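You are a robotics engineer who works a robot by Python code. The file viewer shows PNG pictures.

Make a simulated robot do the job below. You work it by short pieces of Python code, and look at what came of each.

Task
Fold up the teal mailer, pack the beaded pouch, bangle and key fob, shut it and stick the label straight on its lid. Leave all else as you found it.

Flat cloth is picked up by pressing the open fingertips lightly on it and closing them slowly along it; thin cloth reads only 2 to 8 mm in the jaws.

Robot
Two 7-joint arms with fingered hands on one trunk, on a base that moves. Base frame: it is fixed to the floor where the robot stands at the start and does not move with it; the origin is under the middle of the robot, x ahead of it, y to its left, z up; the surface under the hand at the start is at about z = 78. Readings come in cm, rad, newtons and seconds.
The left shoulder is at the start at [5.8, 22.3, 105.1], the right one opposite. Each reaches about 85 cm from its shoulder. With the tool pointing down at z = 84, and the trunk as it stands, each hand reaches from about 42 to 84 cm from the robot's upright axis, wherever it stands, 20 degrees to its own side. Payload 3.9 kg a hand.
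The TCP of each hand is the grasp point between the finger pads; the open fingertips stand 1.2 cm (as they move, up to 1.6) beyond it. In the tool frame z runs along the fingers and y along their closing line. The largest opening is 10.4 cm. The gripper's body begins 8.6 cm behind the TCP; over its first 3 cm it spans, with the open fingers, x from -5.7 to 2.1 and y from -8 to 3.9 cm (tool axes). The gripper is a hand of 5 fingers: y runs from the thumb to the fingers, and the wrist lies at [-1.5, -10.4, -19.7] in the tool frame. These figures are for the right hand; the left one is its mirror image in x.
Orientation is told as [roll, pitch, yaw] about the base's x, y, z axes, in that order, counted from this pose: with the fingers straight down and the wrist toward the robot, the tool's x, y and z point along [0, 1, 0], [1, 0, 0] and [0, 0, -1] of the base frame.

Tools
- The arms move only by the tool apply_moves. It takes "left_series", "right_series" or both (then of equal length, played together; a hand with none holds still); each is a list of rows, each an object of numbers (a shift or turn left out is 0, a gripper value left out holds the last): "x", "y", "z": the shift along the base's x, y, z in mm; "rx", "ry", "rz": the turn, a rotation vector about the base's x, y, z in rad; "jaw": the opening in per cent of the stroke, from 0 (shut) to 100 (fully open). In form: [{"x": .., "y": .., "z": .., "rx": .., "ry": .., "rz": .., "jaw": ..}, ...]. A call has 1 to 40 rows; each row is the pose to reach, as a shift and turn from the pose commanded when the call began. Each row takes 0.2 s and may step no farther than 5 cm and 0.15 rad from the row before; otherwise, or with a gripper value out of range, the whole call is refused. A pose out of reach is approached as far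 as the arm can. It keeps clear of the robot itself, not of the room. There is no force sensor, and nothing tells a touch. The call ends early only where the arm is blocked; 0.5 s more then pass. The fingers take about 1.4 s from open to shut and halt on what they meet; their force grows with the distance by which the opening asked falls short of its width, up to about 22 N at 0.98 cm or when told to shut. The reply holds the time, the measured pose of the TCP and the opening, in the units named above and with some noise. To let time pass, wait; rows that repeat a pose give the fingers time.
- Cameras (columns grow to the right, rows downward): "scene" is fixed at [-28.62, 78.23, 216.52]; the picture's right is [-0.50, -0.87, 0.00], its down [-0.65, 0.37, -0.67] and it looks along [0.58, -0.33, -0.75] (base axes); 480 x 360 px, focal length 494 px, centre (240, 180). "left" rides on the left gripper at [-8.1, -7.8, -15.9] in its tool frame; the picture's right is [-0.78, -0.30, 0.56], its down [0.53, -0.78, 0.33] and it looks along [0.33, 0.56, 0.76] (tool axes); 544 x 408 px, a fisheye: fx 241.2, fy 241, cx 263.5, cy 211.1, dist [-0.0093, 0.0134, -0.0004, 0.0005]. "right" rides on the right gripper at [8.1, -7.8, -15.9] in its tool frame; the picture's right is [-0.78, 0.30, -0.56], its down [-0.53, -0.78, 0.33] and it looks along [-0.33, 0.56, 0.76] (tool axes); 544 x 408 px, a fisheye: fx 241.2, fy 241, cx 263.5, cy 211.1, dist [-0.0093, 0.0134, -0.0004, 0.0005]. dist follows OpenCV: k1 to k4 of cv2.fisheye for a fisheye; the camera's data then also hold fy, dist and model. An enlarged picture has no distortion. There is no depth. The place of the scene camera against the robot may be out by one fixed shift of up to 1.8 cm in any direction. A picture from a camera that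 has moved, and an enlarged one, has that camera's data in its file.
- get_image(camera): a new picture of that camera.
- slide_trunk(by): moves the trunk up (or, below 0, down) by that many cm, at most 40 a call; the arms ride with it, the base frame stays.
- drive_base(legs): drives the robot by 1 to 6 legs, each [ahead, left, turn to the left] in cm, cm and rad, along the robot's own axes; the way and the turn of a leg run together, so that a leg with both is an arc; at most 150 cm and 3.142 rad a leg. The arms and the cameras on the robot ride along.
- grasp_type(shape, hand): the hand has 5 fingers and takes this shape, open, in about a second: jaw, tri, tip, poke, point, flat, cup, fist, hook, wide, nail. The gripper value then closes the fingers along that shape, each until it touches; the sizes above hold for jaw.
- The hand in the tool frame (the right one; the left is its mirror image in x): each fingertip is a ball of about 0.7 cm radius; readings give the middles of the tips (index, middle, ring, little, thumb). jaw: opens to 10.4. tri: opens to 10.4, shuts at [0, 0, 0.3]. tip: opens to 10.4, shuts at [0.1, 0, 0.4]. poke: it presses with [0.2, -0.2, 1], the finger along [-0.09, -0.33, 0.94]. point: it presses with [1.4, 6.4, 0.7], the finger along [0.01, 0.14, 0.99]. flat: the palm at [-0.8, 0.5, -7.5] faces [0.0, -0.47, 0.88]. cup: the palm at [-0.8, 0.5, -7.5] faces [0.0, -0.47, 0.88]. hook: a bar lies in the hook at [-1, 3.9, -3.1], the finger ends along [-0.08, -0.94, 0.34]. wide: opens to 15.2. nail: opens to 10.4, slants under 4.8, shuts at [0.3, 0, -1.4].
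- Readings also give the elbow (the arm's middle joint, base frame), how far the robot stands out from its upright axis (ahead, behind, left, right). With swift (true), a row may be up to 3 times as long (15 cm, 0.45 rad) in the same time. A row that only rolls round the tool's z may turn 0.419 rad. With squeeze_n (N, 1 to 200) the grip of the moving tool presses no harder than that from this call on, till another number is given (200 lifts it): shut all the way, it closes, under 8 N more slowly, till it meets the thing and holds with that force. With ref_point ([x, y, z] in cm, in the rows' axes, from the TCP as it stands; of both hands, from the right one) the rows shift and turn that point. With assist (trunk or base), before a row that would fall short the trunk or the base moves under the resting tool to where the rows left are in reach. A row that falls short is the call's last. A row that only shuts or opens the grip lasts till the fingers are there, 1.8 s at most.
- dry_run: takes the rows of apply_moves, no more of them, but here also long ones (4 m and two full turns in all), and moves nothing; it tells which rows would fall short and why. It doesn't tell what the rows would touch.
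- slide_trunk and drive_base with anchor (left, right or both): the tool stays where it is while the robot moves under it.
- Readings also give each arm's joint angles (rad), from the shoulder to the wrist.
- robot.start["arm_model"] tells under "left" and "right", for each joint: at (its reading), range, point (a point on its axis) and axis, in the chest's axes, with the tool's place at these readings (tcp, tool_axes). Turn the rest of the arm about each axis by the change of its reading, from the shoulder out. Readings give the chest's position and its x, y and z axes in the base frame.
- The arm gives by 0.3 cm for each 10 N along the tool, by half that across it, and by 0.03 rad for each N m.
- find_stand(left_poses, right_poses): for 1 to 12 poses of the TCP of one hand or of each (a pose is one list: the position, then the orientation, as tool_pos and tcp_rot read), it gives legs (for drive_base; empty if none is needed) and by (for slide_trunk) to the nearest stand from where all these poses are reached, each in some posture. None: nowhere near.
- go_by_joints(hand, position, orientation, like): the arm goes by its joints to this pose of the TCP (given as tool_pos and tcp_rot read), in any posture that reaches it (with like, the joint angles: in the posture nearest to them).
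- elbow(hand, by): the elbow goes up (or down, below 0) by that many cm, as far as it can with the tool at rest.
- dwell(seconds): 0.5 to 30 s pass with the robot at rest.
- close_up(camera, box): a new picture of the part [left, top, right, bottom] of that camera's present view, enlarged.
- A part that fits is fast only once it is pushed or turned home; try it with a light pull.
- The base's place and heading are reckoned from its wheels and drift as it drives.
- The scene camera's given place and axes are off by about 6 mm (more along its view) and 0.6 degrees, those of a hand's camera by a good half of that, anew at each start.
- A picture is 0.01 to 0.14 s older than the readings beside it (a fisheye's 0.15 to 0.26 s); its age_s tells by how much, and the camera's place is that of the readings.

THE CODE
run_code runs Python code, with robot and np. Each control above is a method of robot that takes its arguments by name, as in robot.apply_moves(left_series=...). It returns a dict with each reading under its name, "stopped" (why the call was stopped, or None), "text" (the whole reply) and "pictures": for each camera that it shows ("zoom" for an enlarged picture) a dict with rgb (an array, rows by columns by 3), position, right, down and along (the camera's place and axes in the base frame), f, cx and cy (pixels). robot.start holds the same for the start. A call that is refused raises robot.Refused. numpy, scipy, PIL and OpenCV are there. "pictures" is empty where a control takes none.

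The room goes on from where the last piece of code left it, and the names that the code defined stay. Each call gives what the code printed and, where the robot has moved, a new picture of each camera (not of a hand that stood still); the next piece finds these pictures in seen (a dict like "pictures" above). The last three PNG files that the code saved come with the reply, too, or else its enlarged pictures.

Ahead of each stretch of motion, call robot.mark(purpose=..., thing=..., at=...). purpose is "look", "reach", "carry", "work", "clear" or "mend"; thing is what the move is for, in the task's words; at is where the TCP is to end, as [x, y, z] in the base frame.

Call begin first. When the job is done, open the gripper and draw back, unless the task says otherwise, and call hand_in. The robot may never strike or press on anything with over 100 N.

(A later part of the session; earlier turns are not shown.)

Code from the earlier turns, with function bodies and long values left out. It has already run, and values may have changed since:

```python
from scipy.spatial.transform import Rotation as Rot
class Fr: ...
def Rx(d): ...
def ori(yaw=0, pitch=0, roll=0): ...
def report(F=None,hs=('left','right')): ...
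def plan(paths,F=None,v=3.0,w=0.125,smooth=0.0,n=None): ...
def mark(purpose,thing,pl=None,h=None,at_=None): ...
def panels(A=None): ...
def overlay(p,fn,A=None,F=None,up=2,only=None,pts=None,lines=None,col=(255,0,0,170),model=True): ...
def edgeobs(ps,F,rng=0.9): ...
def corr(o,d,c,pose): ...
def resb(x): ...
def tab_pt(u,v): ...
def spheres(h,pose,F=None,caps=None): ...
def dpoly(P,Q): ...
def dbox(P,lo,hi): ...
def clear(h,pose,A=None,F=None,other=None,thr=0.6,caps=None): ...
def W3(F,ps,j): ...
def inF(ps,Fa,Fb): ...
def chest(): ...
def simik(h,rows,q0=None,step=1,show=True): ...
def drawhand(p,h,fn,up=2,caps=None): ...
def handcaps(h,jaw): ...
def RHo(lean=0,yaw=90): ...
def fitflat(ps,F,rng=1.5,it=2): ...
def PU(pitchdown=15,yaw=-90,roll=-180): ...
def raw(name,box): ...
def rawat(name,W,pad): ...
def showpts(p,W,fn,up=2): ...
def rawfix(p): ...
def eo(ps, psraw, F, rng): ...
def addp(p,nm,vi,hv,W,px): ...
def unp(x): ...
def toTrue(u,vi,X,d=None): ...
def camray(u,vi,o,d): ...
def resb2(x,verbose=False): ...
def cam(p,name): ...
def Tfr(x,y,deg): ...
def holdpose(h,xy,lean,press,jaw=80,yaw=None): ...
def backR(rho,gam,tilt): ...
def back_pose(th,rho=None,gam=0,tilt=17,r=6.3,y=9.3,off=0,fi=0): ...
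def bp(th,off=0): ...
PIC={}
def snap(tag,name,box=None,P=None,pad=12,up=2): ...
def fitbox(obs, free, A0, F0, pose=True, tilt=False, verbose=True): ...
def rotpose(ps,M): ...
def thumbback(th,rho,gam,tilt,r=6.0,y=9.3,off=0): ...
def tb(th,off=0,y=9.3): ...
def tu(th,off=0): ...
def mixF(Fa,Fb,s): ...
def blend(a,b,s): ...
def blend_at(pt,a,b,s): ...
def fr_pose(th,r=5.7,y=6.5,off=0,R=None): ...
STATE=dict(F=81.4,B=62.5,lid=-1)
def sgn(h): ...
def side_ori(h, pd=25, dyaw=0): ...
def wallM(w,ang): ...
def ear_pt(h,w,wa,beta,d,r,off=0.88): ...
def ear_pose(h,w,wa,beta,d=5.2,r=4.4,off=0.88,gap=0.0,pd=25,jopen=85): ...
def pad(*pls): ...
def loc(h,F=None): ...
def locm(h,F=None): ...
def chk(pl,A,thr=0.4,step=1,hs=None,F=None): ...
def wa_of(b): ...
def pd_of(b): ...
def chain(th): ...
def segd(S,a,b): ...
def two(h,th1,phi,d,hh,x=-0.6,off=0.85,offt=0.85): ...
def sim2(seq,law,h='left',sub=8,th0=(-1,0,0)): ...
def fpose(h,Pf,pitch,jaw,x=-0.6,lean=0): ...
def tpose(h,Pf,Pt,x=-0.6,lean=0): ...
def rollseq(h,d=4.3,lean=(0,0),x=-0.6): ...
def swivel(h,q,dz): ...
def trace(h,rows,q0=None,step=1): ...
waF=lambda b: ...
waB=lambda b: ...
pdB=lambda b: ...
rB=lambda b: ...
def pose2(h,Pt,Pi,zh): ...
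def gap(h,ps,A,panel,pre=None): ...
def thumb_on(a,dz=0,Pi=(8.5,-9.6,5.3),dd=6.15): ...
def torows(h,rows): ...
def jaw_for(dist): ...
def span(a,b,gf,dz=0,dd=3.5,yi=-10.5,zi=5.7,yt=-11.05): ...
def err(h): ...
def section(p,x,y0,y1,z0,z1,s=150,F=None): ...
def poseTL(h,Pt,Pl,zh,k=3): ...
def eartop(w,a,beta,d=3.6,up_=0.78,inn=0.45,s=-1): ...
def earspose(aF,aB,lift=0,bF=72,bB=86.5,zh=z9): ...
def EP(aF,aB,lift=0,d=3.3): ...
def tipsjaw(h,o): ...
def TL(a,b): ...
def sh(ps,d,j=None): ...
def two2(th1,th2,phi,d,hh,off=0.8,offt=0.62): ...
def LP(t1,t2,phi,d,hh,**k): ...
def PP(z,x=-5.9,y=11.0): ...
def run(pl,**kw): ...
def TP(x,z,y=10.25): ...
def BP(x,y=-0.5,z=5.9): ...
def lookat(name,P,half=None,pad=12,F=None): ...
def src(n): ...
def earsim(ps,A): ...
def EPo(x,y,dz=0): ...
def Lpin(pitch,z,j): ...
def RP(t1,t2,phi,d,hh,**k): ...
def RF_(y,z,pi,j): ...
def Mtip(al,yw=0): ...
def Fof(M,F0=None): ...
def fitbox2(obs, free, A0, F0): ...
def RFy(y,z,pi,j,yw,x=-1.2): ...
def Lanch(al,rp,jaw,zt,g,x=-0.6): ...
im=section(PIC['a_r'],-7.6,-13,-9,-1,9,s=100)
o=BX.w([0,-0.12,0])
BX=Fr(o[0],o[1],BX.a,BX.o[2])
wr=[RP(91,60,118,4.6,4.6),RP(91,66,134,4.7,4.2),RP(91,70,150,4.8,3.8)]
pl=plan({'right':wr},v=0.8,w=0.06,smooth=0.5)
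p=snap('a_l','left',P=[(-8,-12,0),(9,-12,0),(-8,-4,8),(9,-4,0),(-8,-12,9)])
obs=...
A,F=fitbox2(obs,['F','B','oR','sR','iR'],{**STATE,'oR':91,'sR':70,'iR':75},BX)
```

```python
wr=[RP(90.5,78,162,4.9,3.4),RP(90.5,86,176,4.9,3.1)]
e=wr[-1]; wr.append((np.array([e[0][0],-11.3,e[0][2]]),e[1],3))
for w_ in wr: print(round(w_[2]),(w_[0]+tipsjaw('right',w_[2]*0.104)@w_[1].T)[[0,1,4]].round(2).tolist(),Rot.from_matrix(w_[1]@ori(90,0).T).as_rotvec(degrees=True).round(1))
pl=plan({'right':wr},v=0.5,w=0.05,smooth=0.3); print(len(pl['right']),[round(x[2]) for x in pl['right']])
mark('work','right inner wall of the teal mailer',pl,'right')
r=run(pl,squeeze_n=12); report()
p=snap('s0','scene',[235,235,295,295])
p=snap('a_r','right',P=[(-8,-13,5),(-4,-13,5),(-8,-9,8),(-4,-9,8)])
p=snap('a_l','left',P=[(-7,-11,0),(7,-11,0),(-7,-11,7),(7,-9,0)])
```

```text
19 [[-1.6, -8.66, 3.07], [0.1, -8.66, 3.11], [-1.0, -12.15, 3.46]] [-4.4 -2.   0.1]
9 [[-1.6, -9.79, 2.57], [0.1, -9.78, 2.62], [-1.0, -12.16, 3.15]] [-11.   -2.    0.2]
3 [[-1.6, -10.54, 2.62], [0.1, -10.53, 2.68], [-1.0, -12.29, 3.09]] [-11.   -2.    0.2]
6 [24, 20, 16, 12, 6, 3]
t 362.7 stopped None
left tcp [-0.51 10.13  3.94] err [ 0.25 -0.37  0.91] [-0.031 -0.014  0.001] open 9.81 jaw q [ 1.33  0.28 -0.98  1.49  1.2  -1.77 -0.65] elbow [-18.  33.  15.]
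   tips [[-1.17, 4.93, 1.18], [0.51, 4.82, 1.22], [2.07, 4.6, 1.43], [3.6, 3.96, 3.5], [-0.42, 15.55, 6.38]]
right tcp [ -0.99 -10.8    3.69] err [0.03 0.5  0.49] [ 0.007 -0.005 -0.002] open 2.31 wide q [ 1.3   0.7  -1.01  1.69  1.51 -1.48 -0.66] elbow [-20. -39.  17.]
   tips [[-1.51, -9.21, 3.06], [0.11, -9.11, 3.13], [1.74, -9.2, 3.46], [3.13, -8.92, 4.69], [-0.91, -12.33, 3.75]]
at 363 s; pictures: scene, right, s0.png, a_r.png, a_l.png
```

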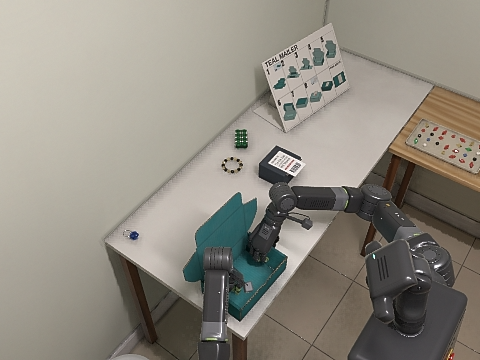

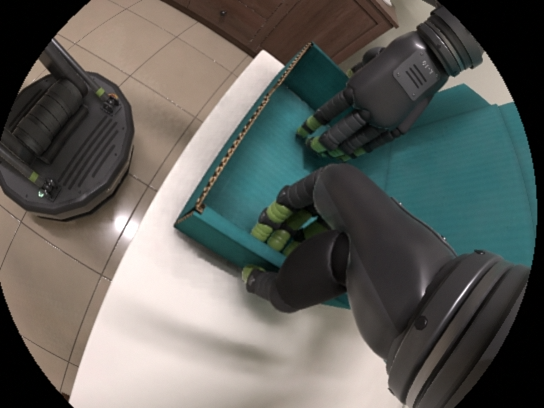

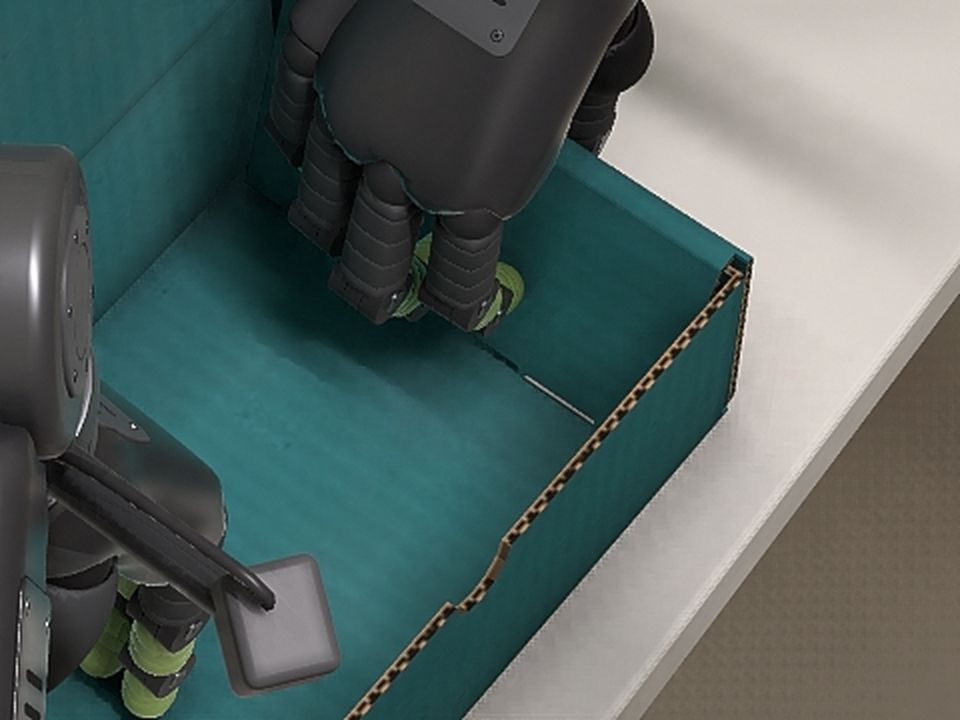

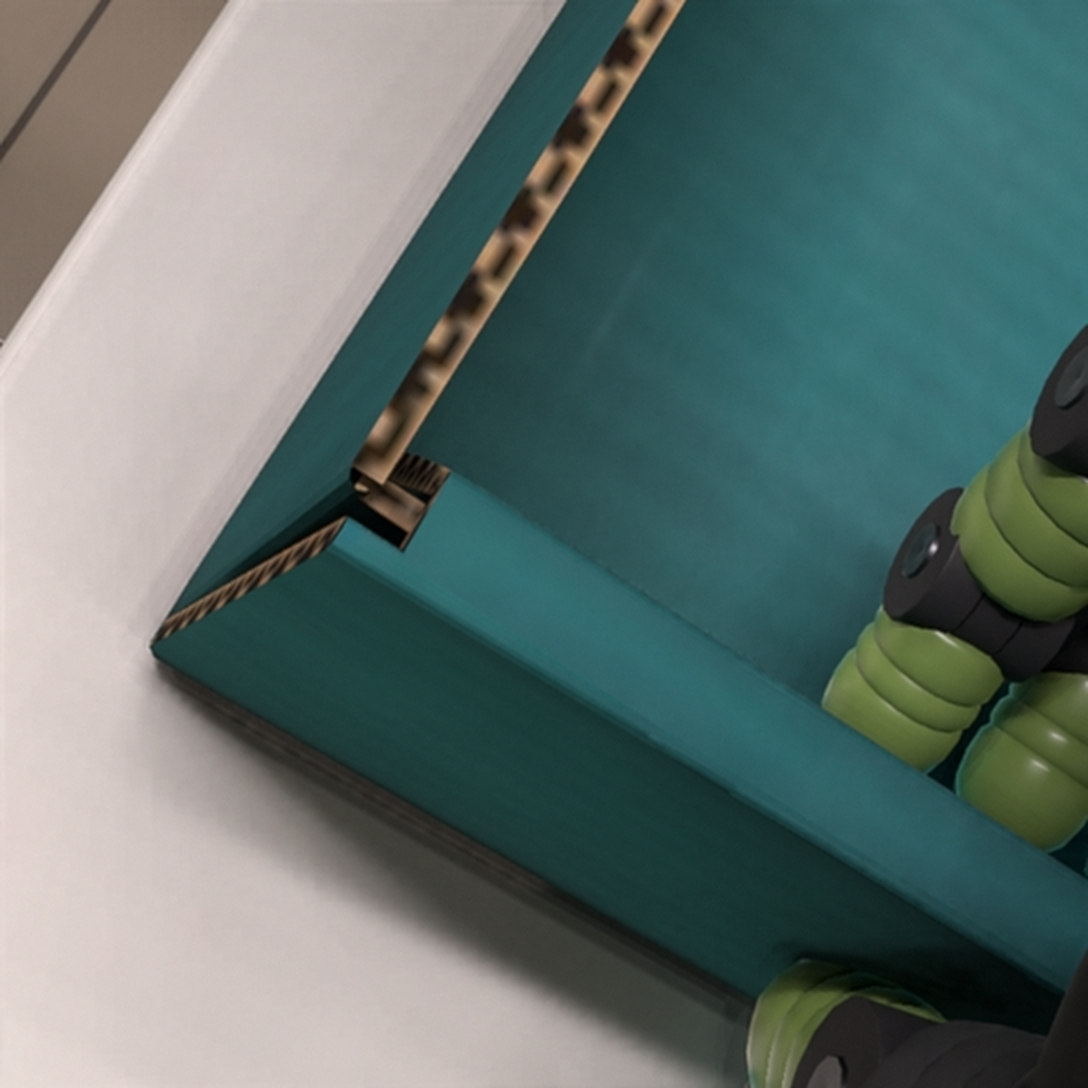

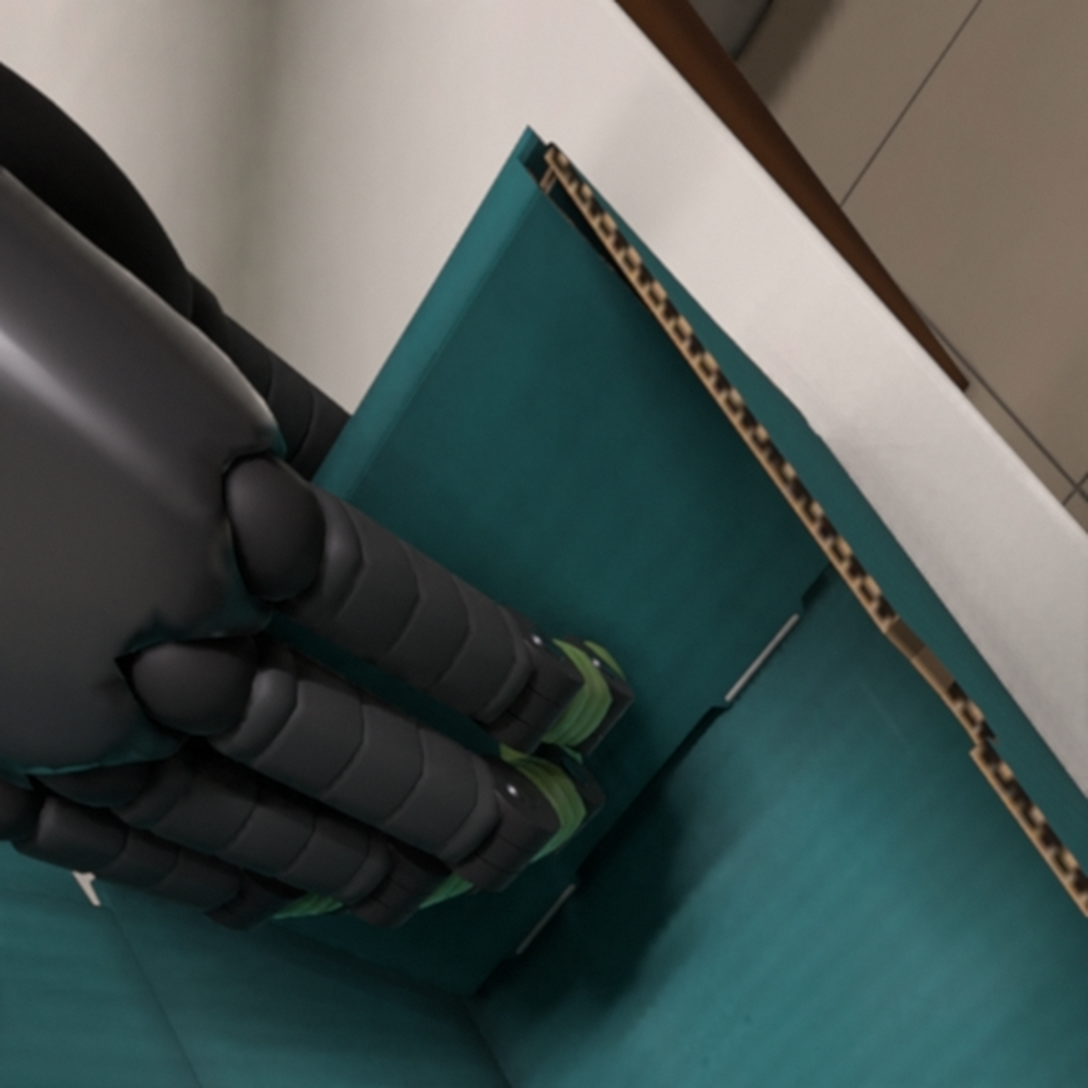

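```python
c=loc('right')
wr=[(c[0]+np.array([0,0.25,0.55]),c[1],3),(c[0]+np.array([0,0.1,0.75]),c[1],2)]
pl=plan({'right':wr},v=0.3,w=0.05); print(len(pl['right']))
mark('work','right inner wall of the teal mailer',pl,'right')
r=run(pl,squeeze_n=14); report()
p=snap('s0','scene',[235,235,295,295])
p=snap('a_r','right',P=[(-8,-13,5),(-4,-13,5),(-8,-9,8),(-4,-9,8)])
p=snap('a_l','left',P=[(-7,-11,0),(7,-11,0),(-7,-11,7),(7,-9,0)])
```

```text
4
t 363.7 stopped None
left tcp [-0.48 10.18  3.83] err [ 0.28 -0.32  0.8 ] [-0.033 -0.013  0.002] open 9.81 jaw q [ 1.33  0.28 -0.98  1.49  1.2  -1.77 -0.65] elbow [-18.  33.  15.]
   tips [[-1.13, 4.98, 1.08], [0.56, 4.95, 1.06], [2.1, 4.65, 1.33], [3.64, 4.02, 3.4], [-0.4, 15.6, 6.26]]
right tcp [ -0.98 -10.75   3.73] err [ 0.04  0.45 -0.22] [ 0.003  0.003 -0.003] open 2.33 wide q [ 1.31  0.7  -1.01  1.69  1.52 -1.48 -0.65] elbow [-20. -39.  17.]
   tips [[-1.5, -9.16, 3.09], [0.11, -9.06, 3.16], [1.83, -9.17, 3.57], [3.15, -8.87, 4.69], [-0.9, -12.28, 3.79]]
at 364 s; pictures: scene, s0.png, a_r.png, a_l.png
```

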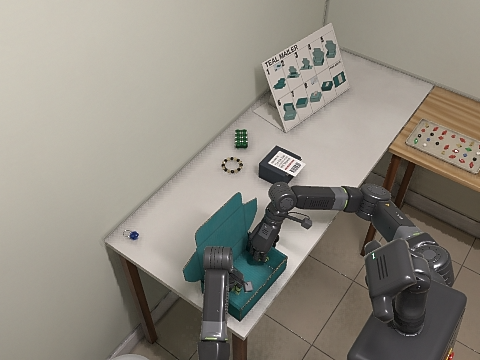

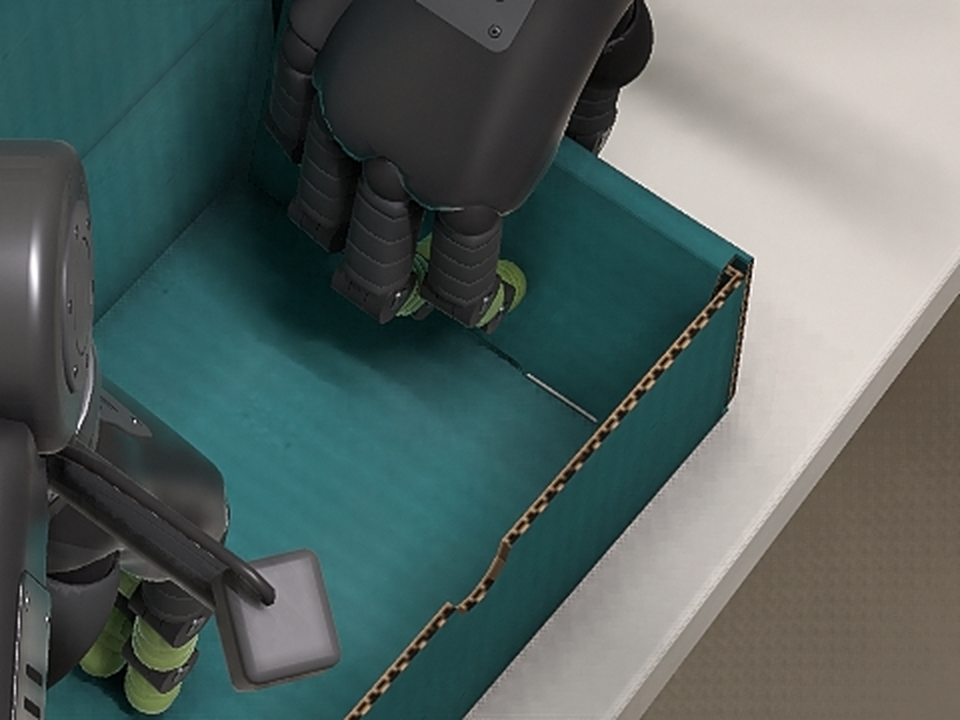

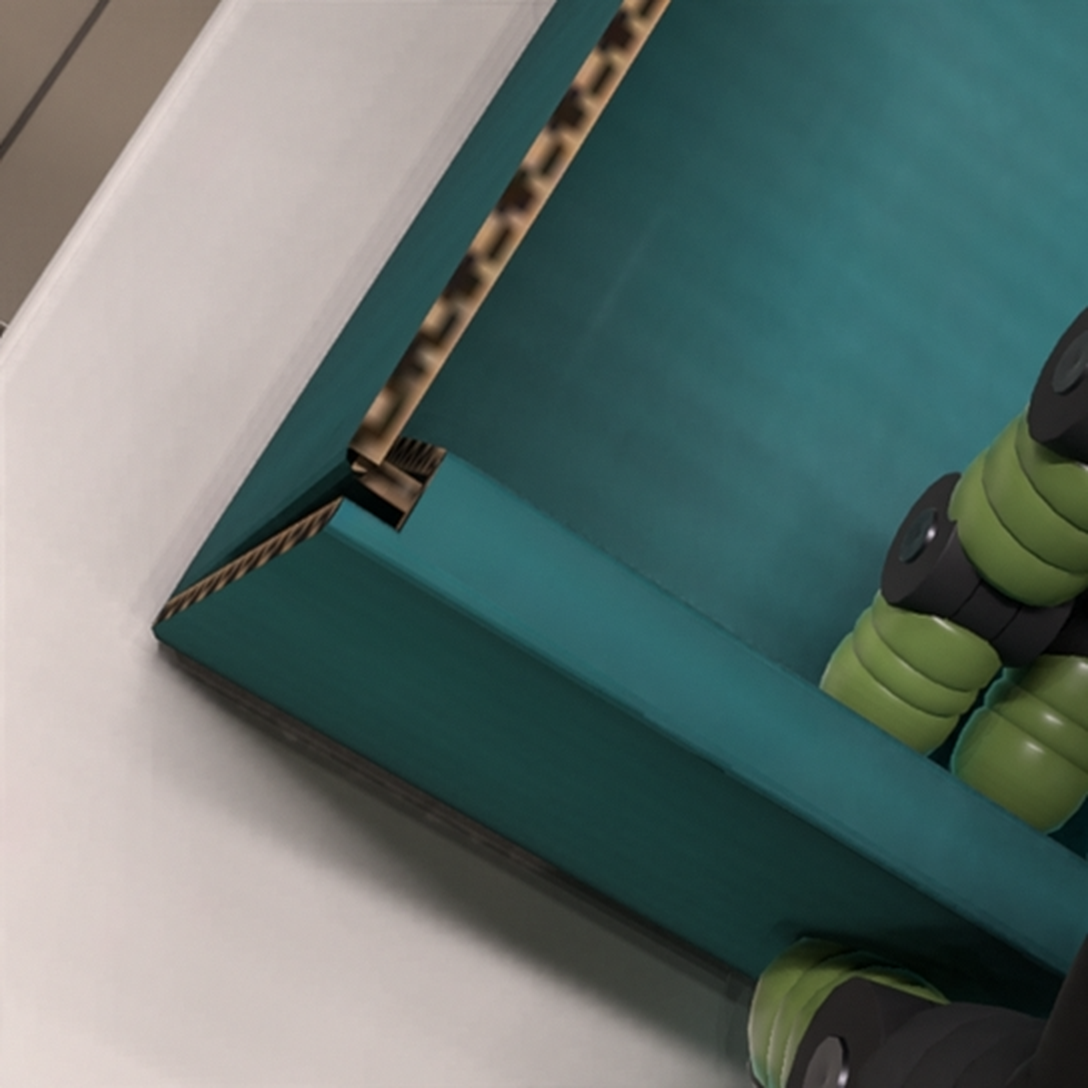

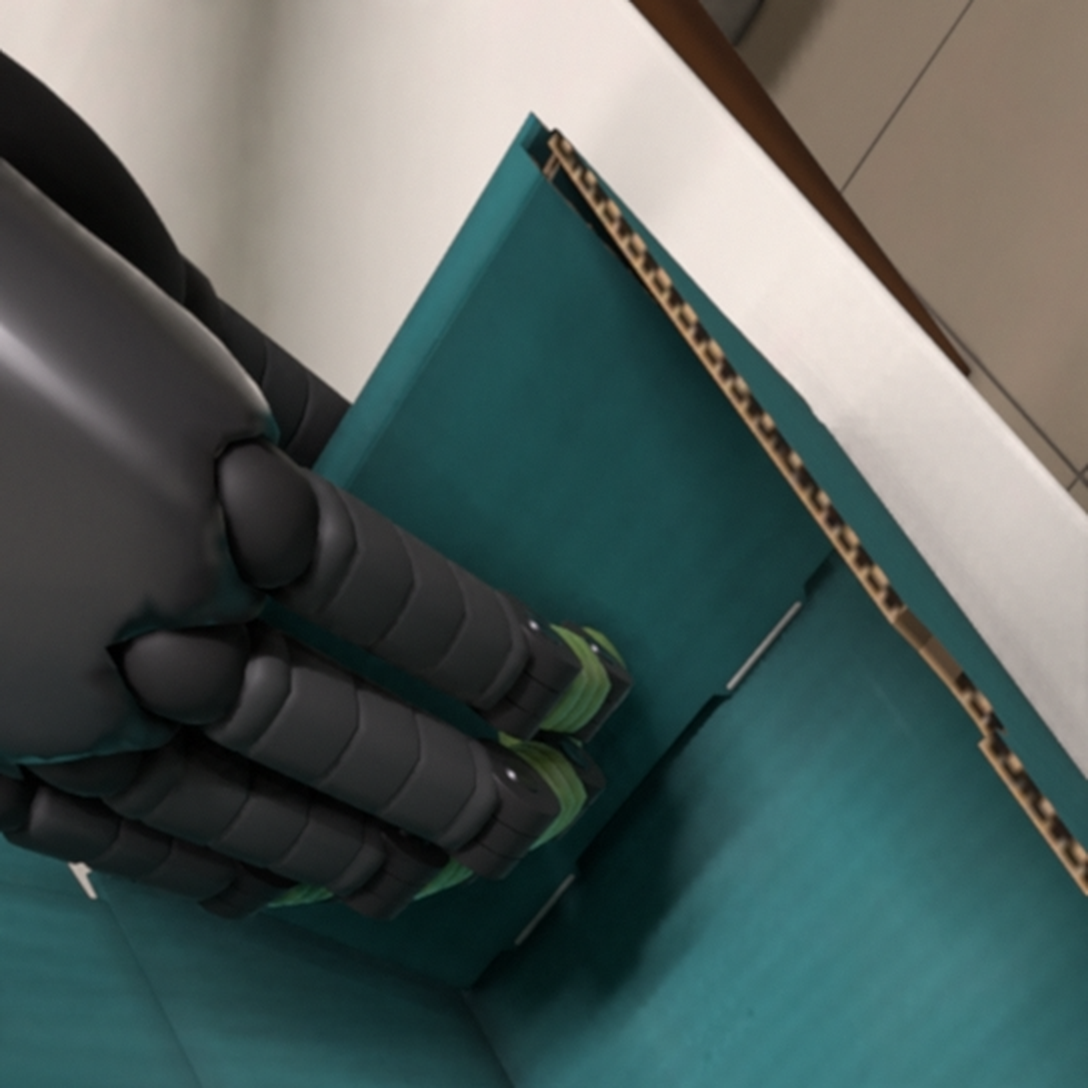

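```python
p=snap('a_r','right',P=[(-8,-12.5,6.5),(-6,-12.5,6.5),(-8,-10,8),(-6,-10,8)],pad=4)
print(BX.l(p['position']).round(1))
im=section(p,-7.25,-12.8,-9.8,6.0,8.6,s=300); im.save('sec.png')
p=snap('a_l','left',P=[(-6,-9.2,0),(-2,-9.2,0),(-6,-9.5,1.5),(-2,-8.5,0)],pad=3)
print(BX.l(p['position']).round(1))
p=snap('b_l','left',P=[(2,-9.2,0),(8,-9.2,0),(8,-11,4),(2,-8.5,0)],pad=3)
```

```text
[ -9.6 -15.4  20.2]
[-10.1  11.   21.4]
at 364 s; pictures: sec.png, a_l.png, b_l.png
```

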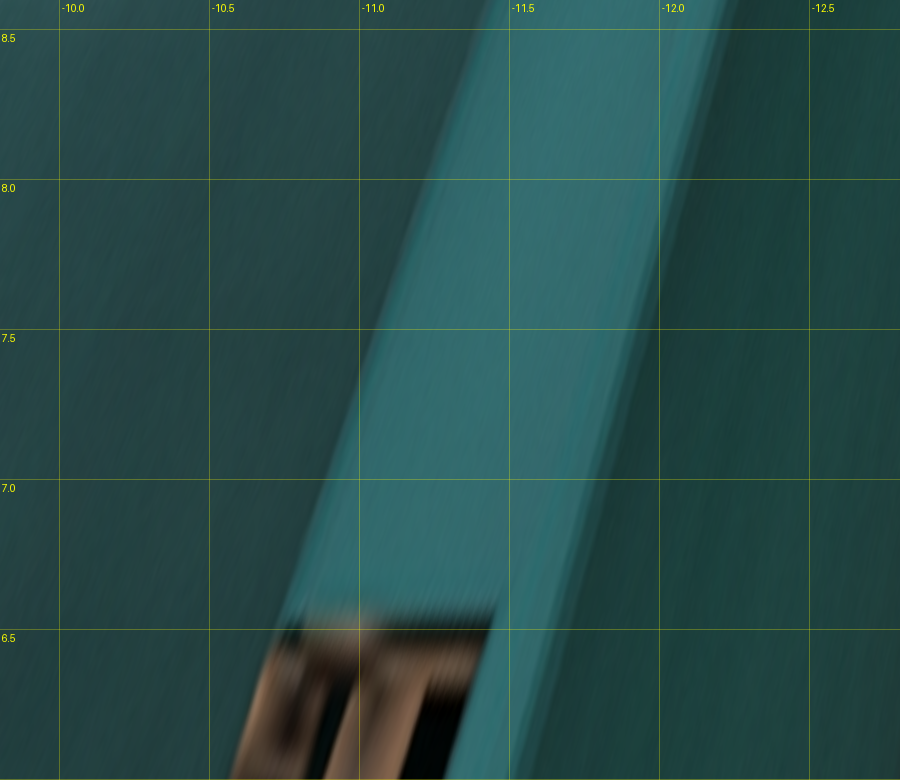

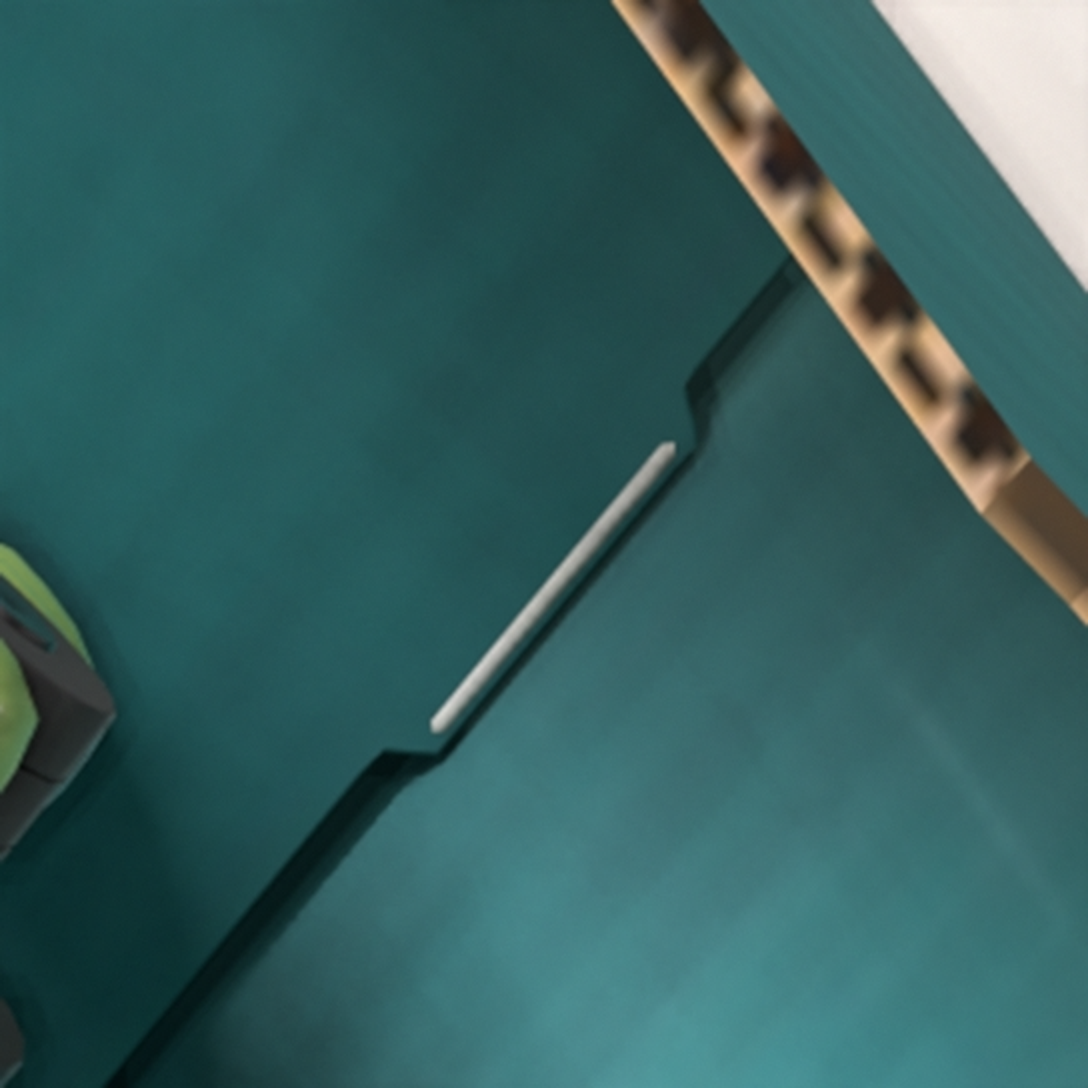

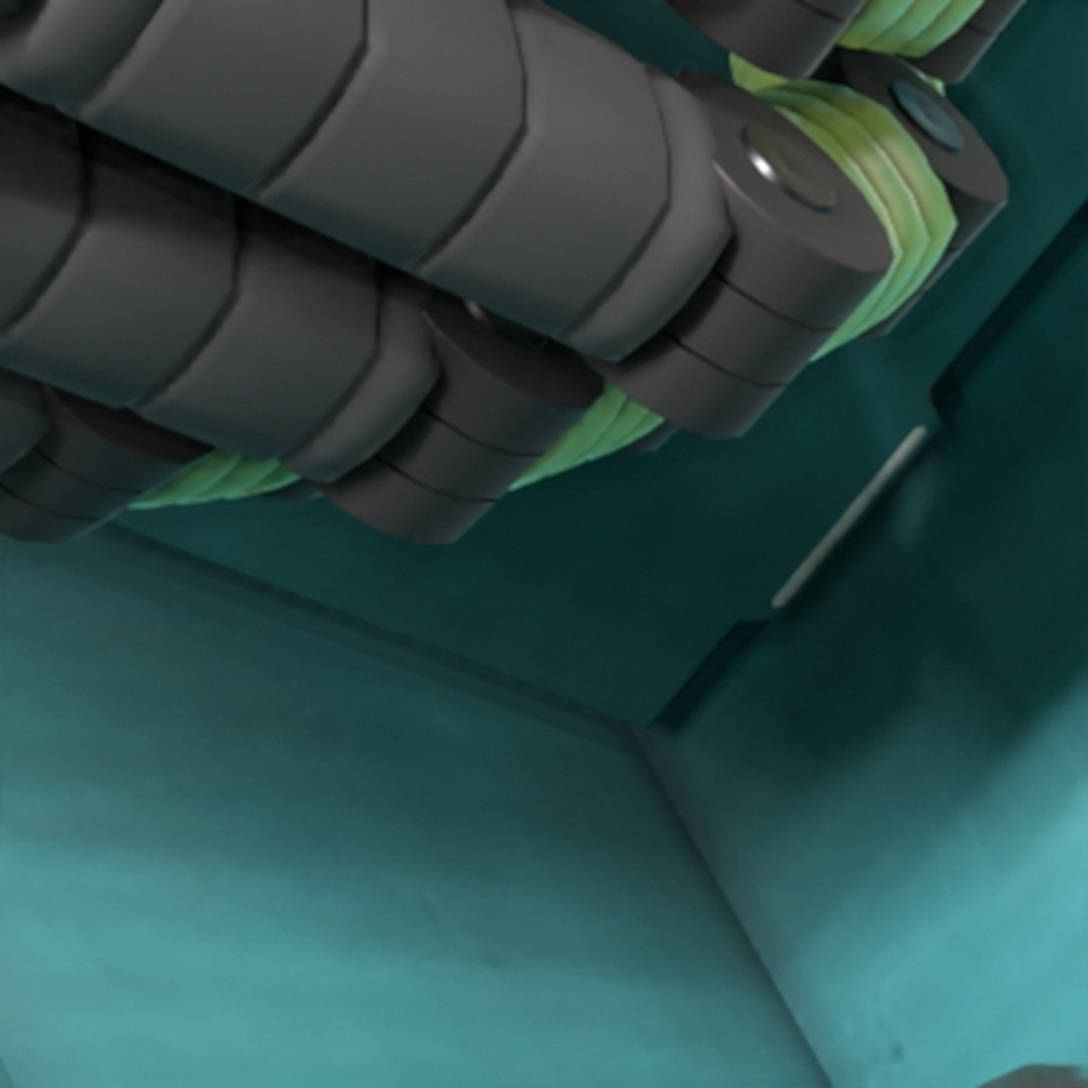

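```python
c=loc('right')
R2=Rx(8)@c[1]
wr=[(np.array([c[0][0],-11.1,c[0][2]-0.05]),R2,0)]
pl=plan({'right':wr},n=4); print(len(pl['right']))
mark('work','right inner wall of the teal mailer',pl,'right')
r=run(pl,squeeze_n=200); report()
p=snap('s0','scene',[235,235,295,295])
p=snap('a_r','right',P=[(-8,-13,5),(-4,-13,5),(-8,-9,8),(-4,-9,8)])
p=snap('a_l','left',P=[(-7,-11,0),(7,-11,0),(-7,-11,7),(7,-9,0)])
```

```text
4
t 365.0 stopped None
left tcp [-0.53 10.17  3.83] err [ 0.23 -0.33  0.8 ] [-0.029 -0.015  0.   ] open 9.8 jaw q [ 1.33  0.28 -0.98  1.49  1.2  -1.77 -0.65] elbow [-18.  33.  15.]
   tips [[-1.18, 4.98, 1.06], [0.51, 4.94, 1.04], [2.05, 4.65, 1.31], [3.58, 4.0, 3.38], [-0.47, 15.6, 6.22]]
right tcp [ -0.96 -11.27   4.  ] err [ 0.06 -0.17  0.1 ] [-0.003 -0.002 -0.008] open 1.19 wide q [ 1.23  0.75 -0.94  1.69  1.59 -1.4  -0.72] elbow [-21. -40.  16.]
   tips [[-1.45, -10.24, 3.6], [0.14, -10.13, 3.79], [1.68, -10.15, 3.98], [3.15, -10.02, 5.26], [-0.95, -12.22, 3.96]]
at 365 s; pictures: scene, right, s0.png, a_r.png, a_l.png
```

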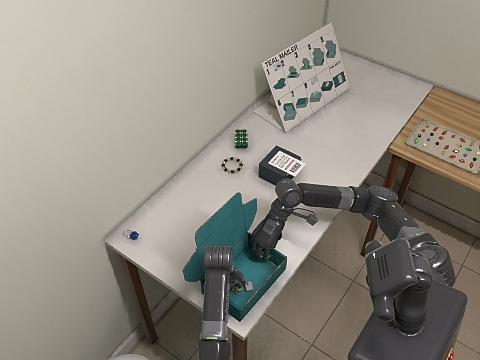

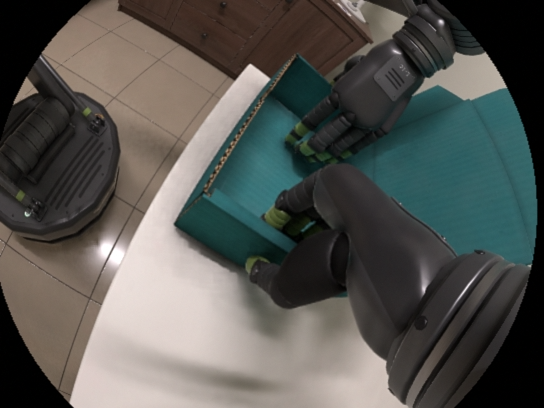

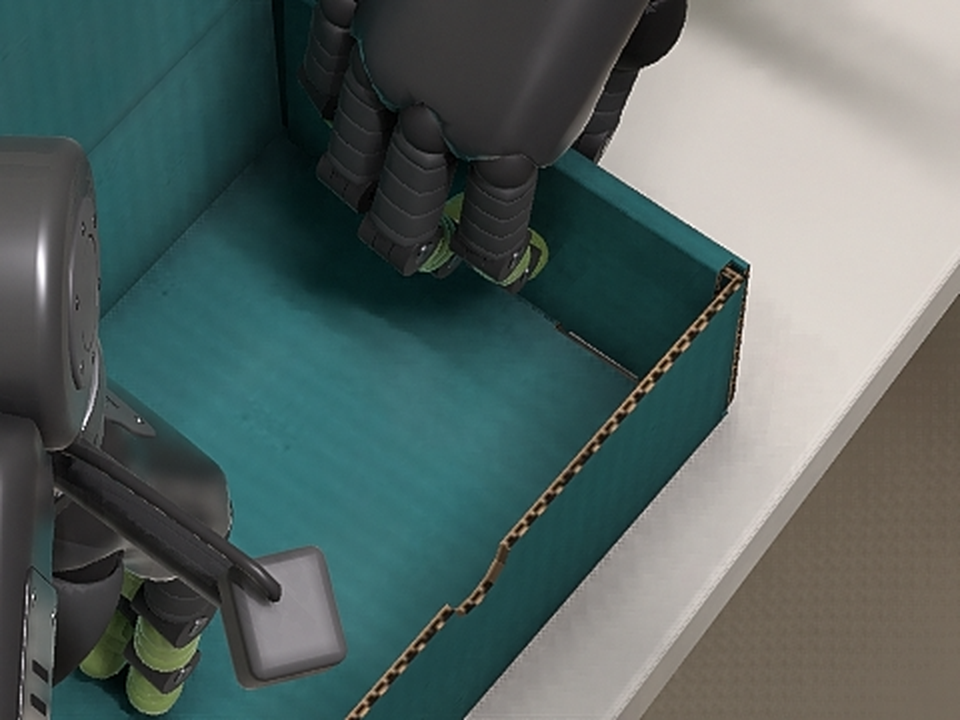

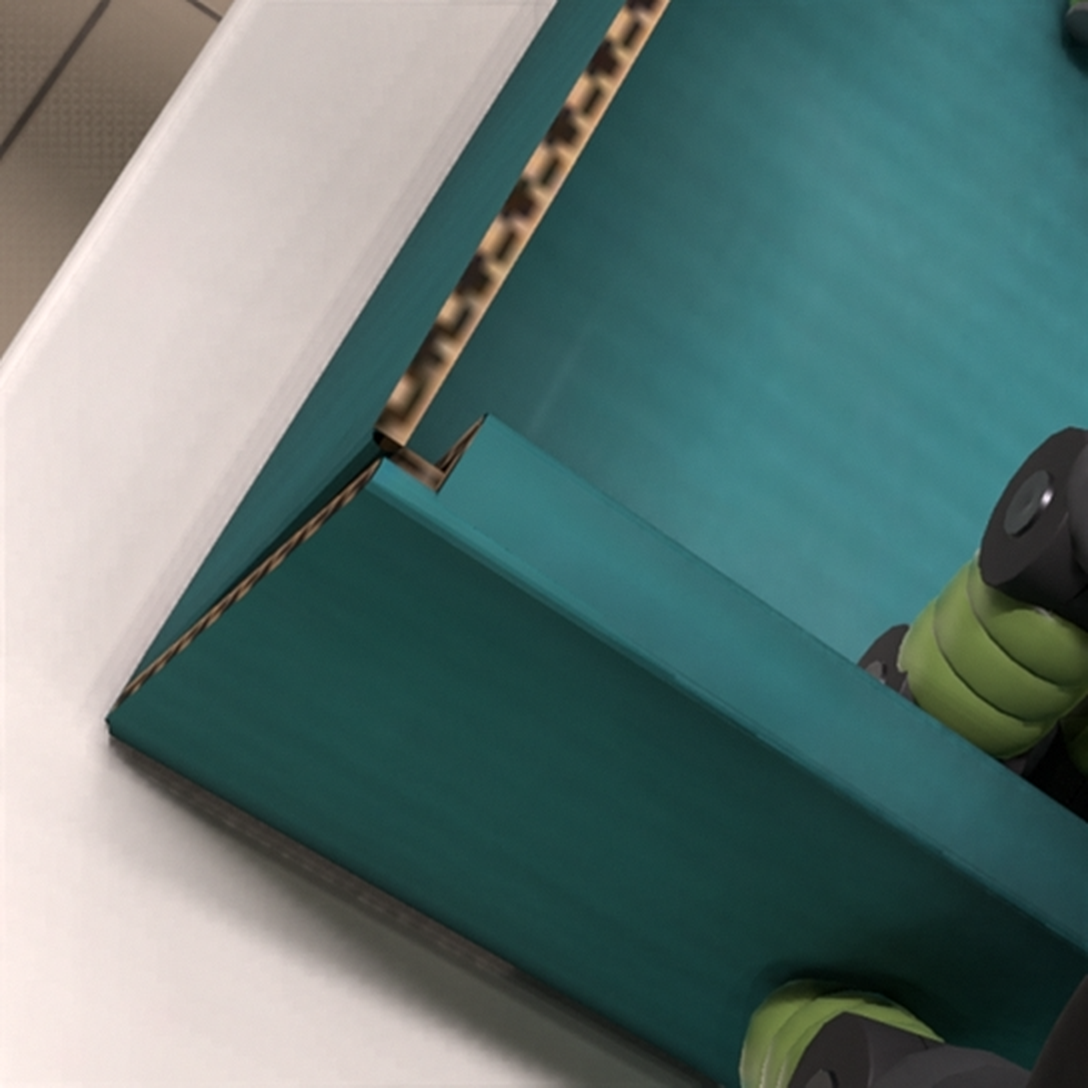

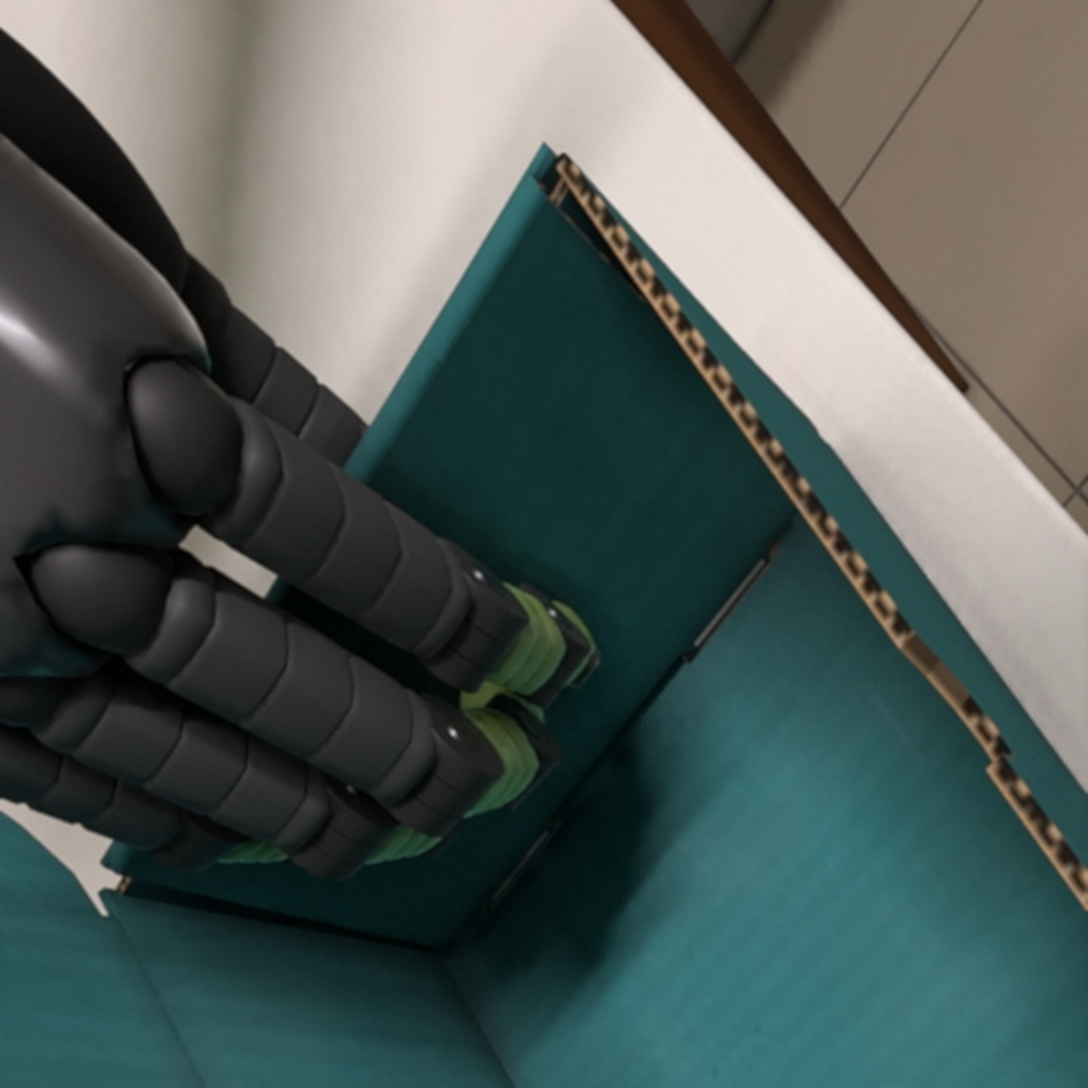

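```python
p=snap('a_l','left',P=[(-6,-10.8,0),(-2,-10.8,0),(-6,-10.8,1.5),(-2,-10,0)],pad=3)
p=snap('b_l','left',P=[(2,-10.8,0),(7,-10.8,0),(7,-11,2),(2,-10,0)],pad=3)
p=snap('c_l','left',P=[(-7.5,-12,7),(-7.5,-10,8),(-6,-11,7.5)],pad=3)
im=section(p,-7.25,-12.8,-9.8,6.0,8.6,s=300); im.save('c_l.png')
```

```text
at 365 s; pictures: a_l.png, b_l.png, c_l.png
```

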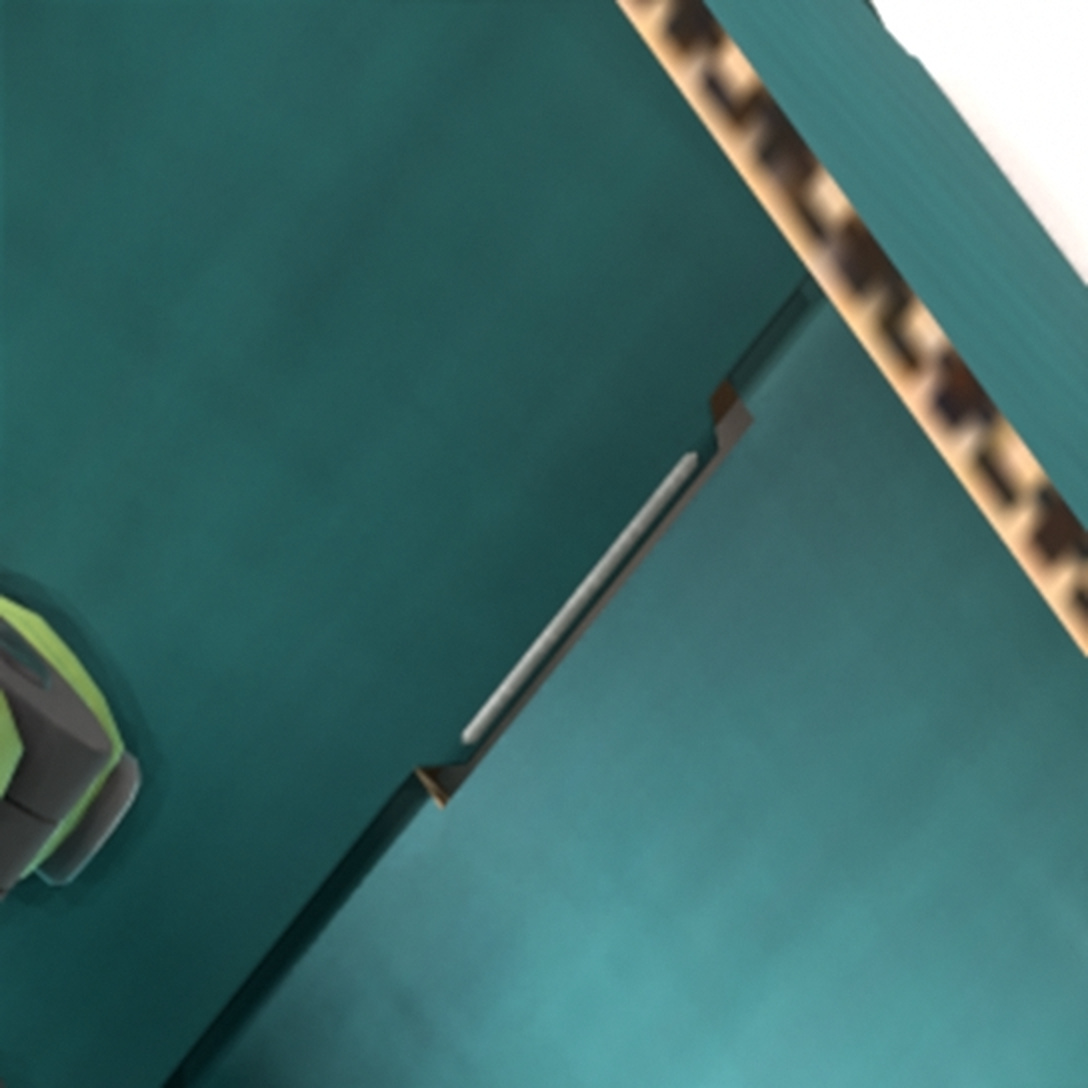

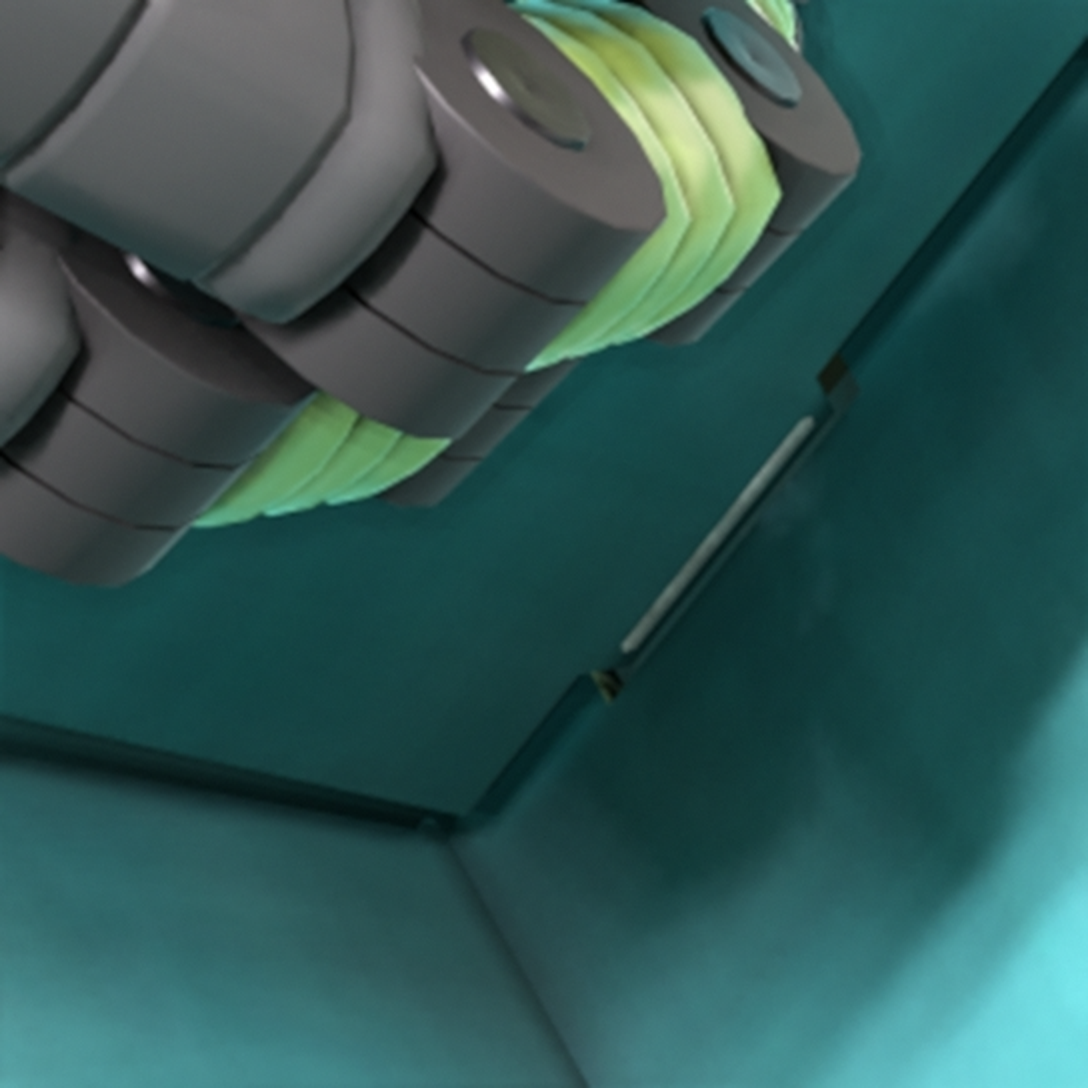

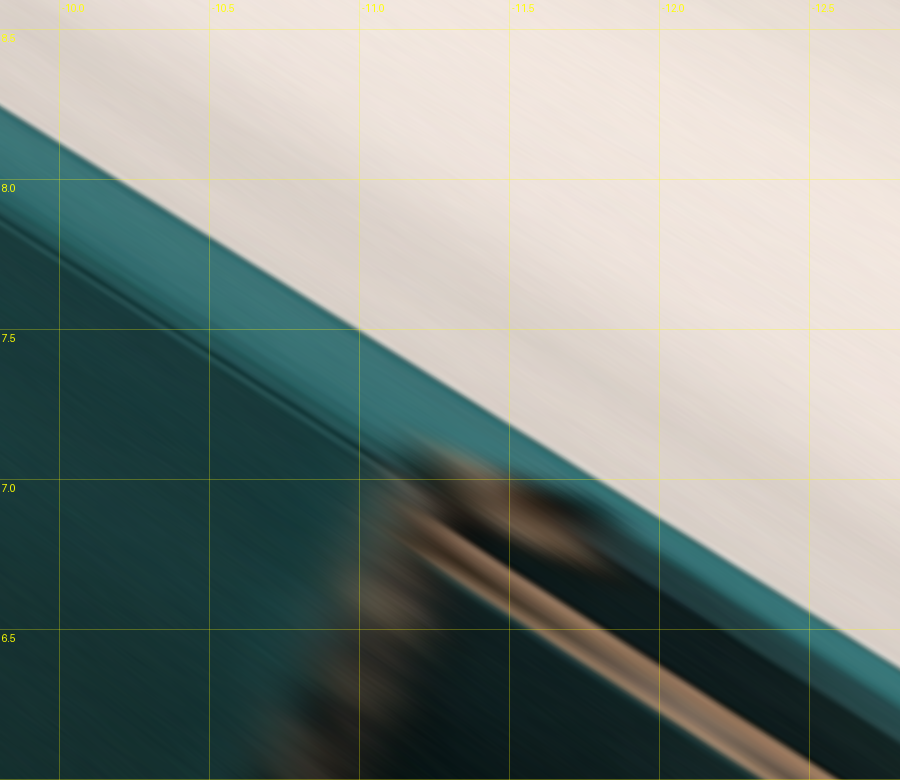

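```python
c=loc('right')
wr=[(c[0]+np.array([0,-0.1,-0.35]),Rx(-8)@c[1],0),(c[0]+np.array([0,-0.1,-0.85]),Rx(-18)@c[1],0)]
pl=plan({'right':wr},n=6); print(len(pl['right']))
mark('work','right inner wall of the teal mailer',pl,'right')
r=run(pl); report()
p=snap('a_l','left',P=[(-6,-10.8,0),(-2,-10.8,0),(-6,-10.8,1.5),(-2,-10,0)],pad=3)
p=snap('b_l','left',P=[(2,-10.8,0),(7,-10.8,0),(7,-11,2),(2,-10,0)],pad=3)
p=snap('a_r','right',P=[(-8,-13,5),(-4,-13,5),(-8,-9,8),(-4,-9,8)])
```

```text
6
t 366.6 stopped None
left tcp [-0.55 10.2   3.73] err [ 0.21 -0.3   0.7 ] [-0.028 -0.018  0.001] open 9.8 jaw q [ 1.33  0.28 -0.98  1.49  1.2  -1.77 -0.65] elbow [-18.  33.  15.]
   tips [[-1.19, 5.01, 0.95], [0.5, 4.97, 0.94], [2.04, 4.68, 1.21], [3.56, 4.04, 3.28], [-0.5, 15.62, 6.13]]
right tcp [ -1.01 -11.13   3.67] err [0.01 0.07 0.62] [ 0.01  -0.006 -0.001] open 1.3 wide q [ 1.37  0.63 -1.08  1.67  1.42 -1.59 -0.59] elbow [-18. -37.  18.]
   tips [[-1.56, -10.35, 3.18], [0.1, -10.17, 3.24], [1.72, -10.29, 3.62], [3.1, -9.71, 4.56], [-0.98, -12.19, 3.83]]
at 367 s; pictures: scene, right, a_l.png, b_l.png, a_r.png
```

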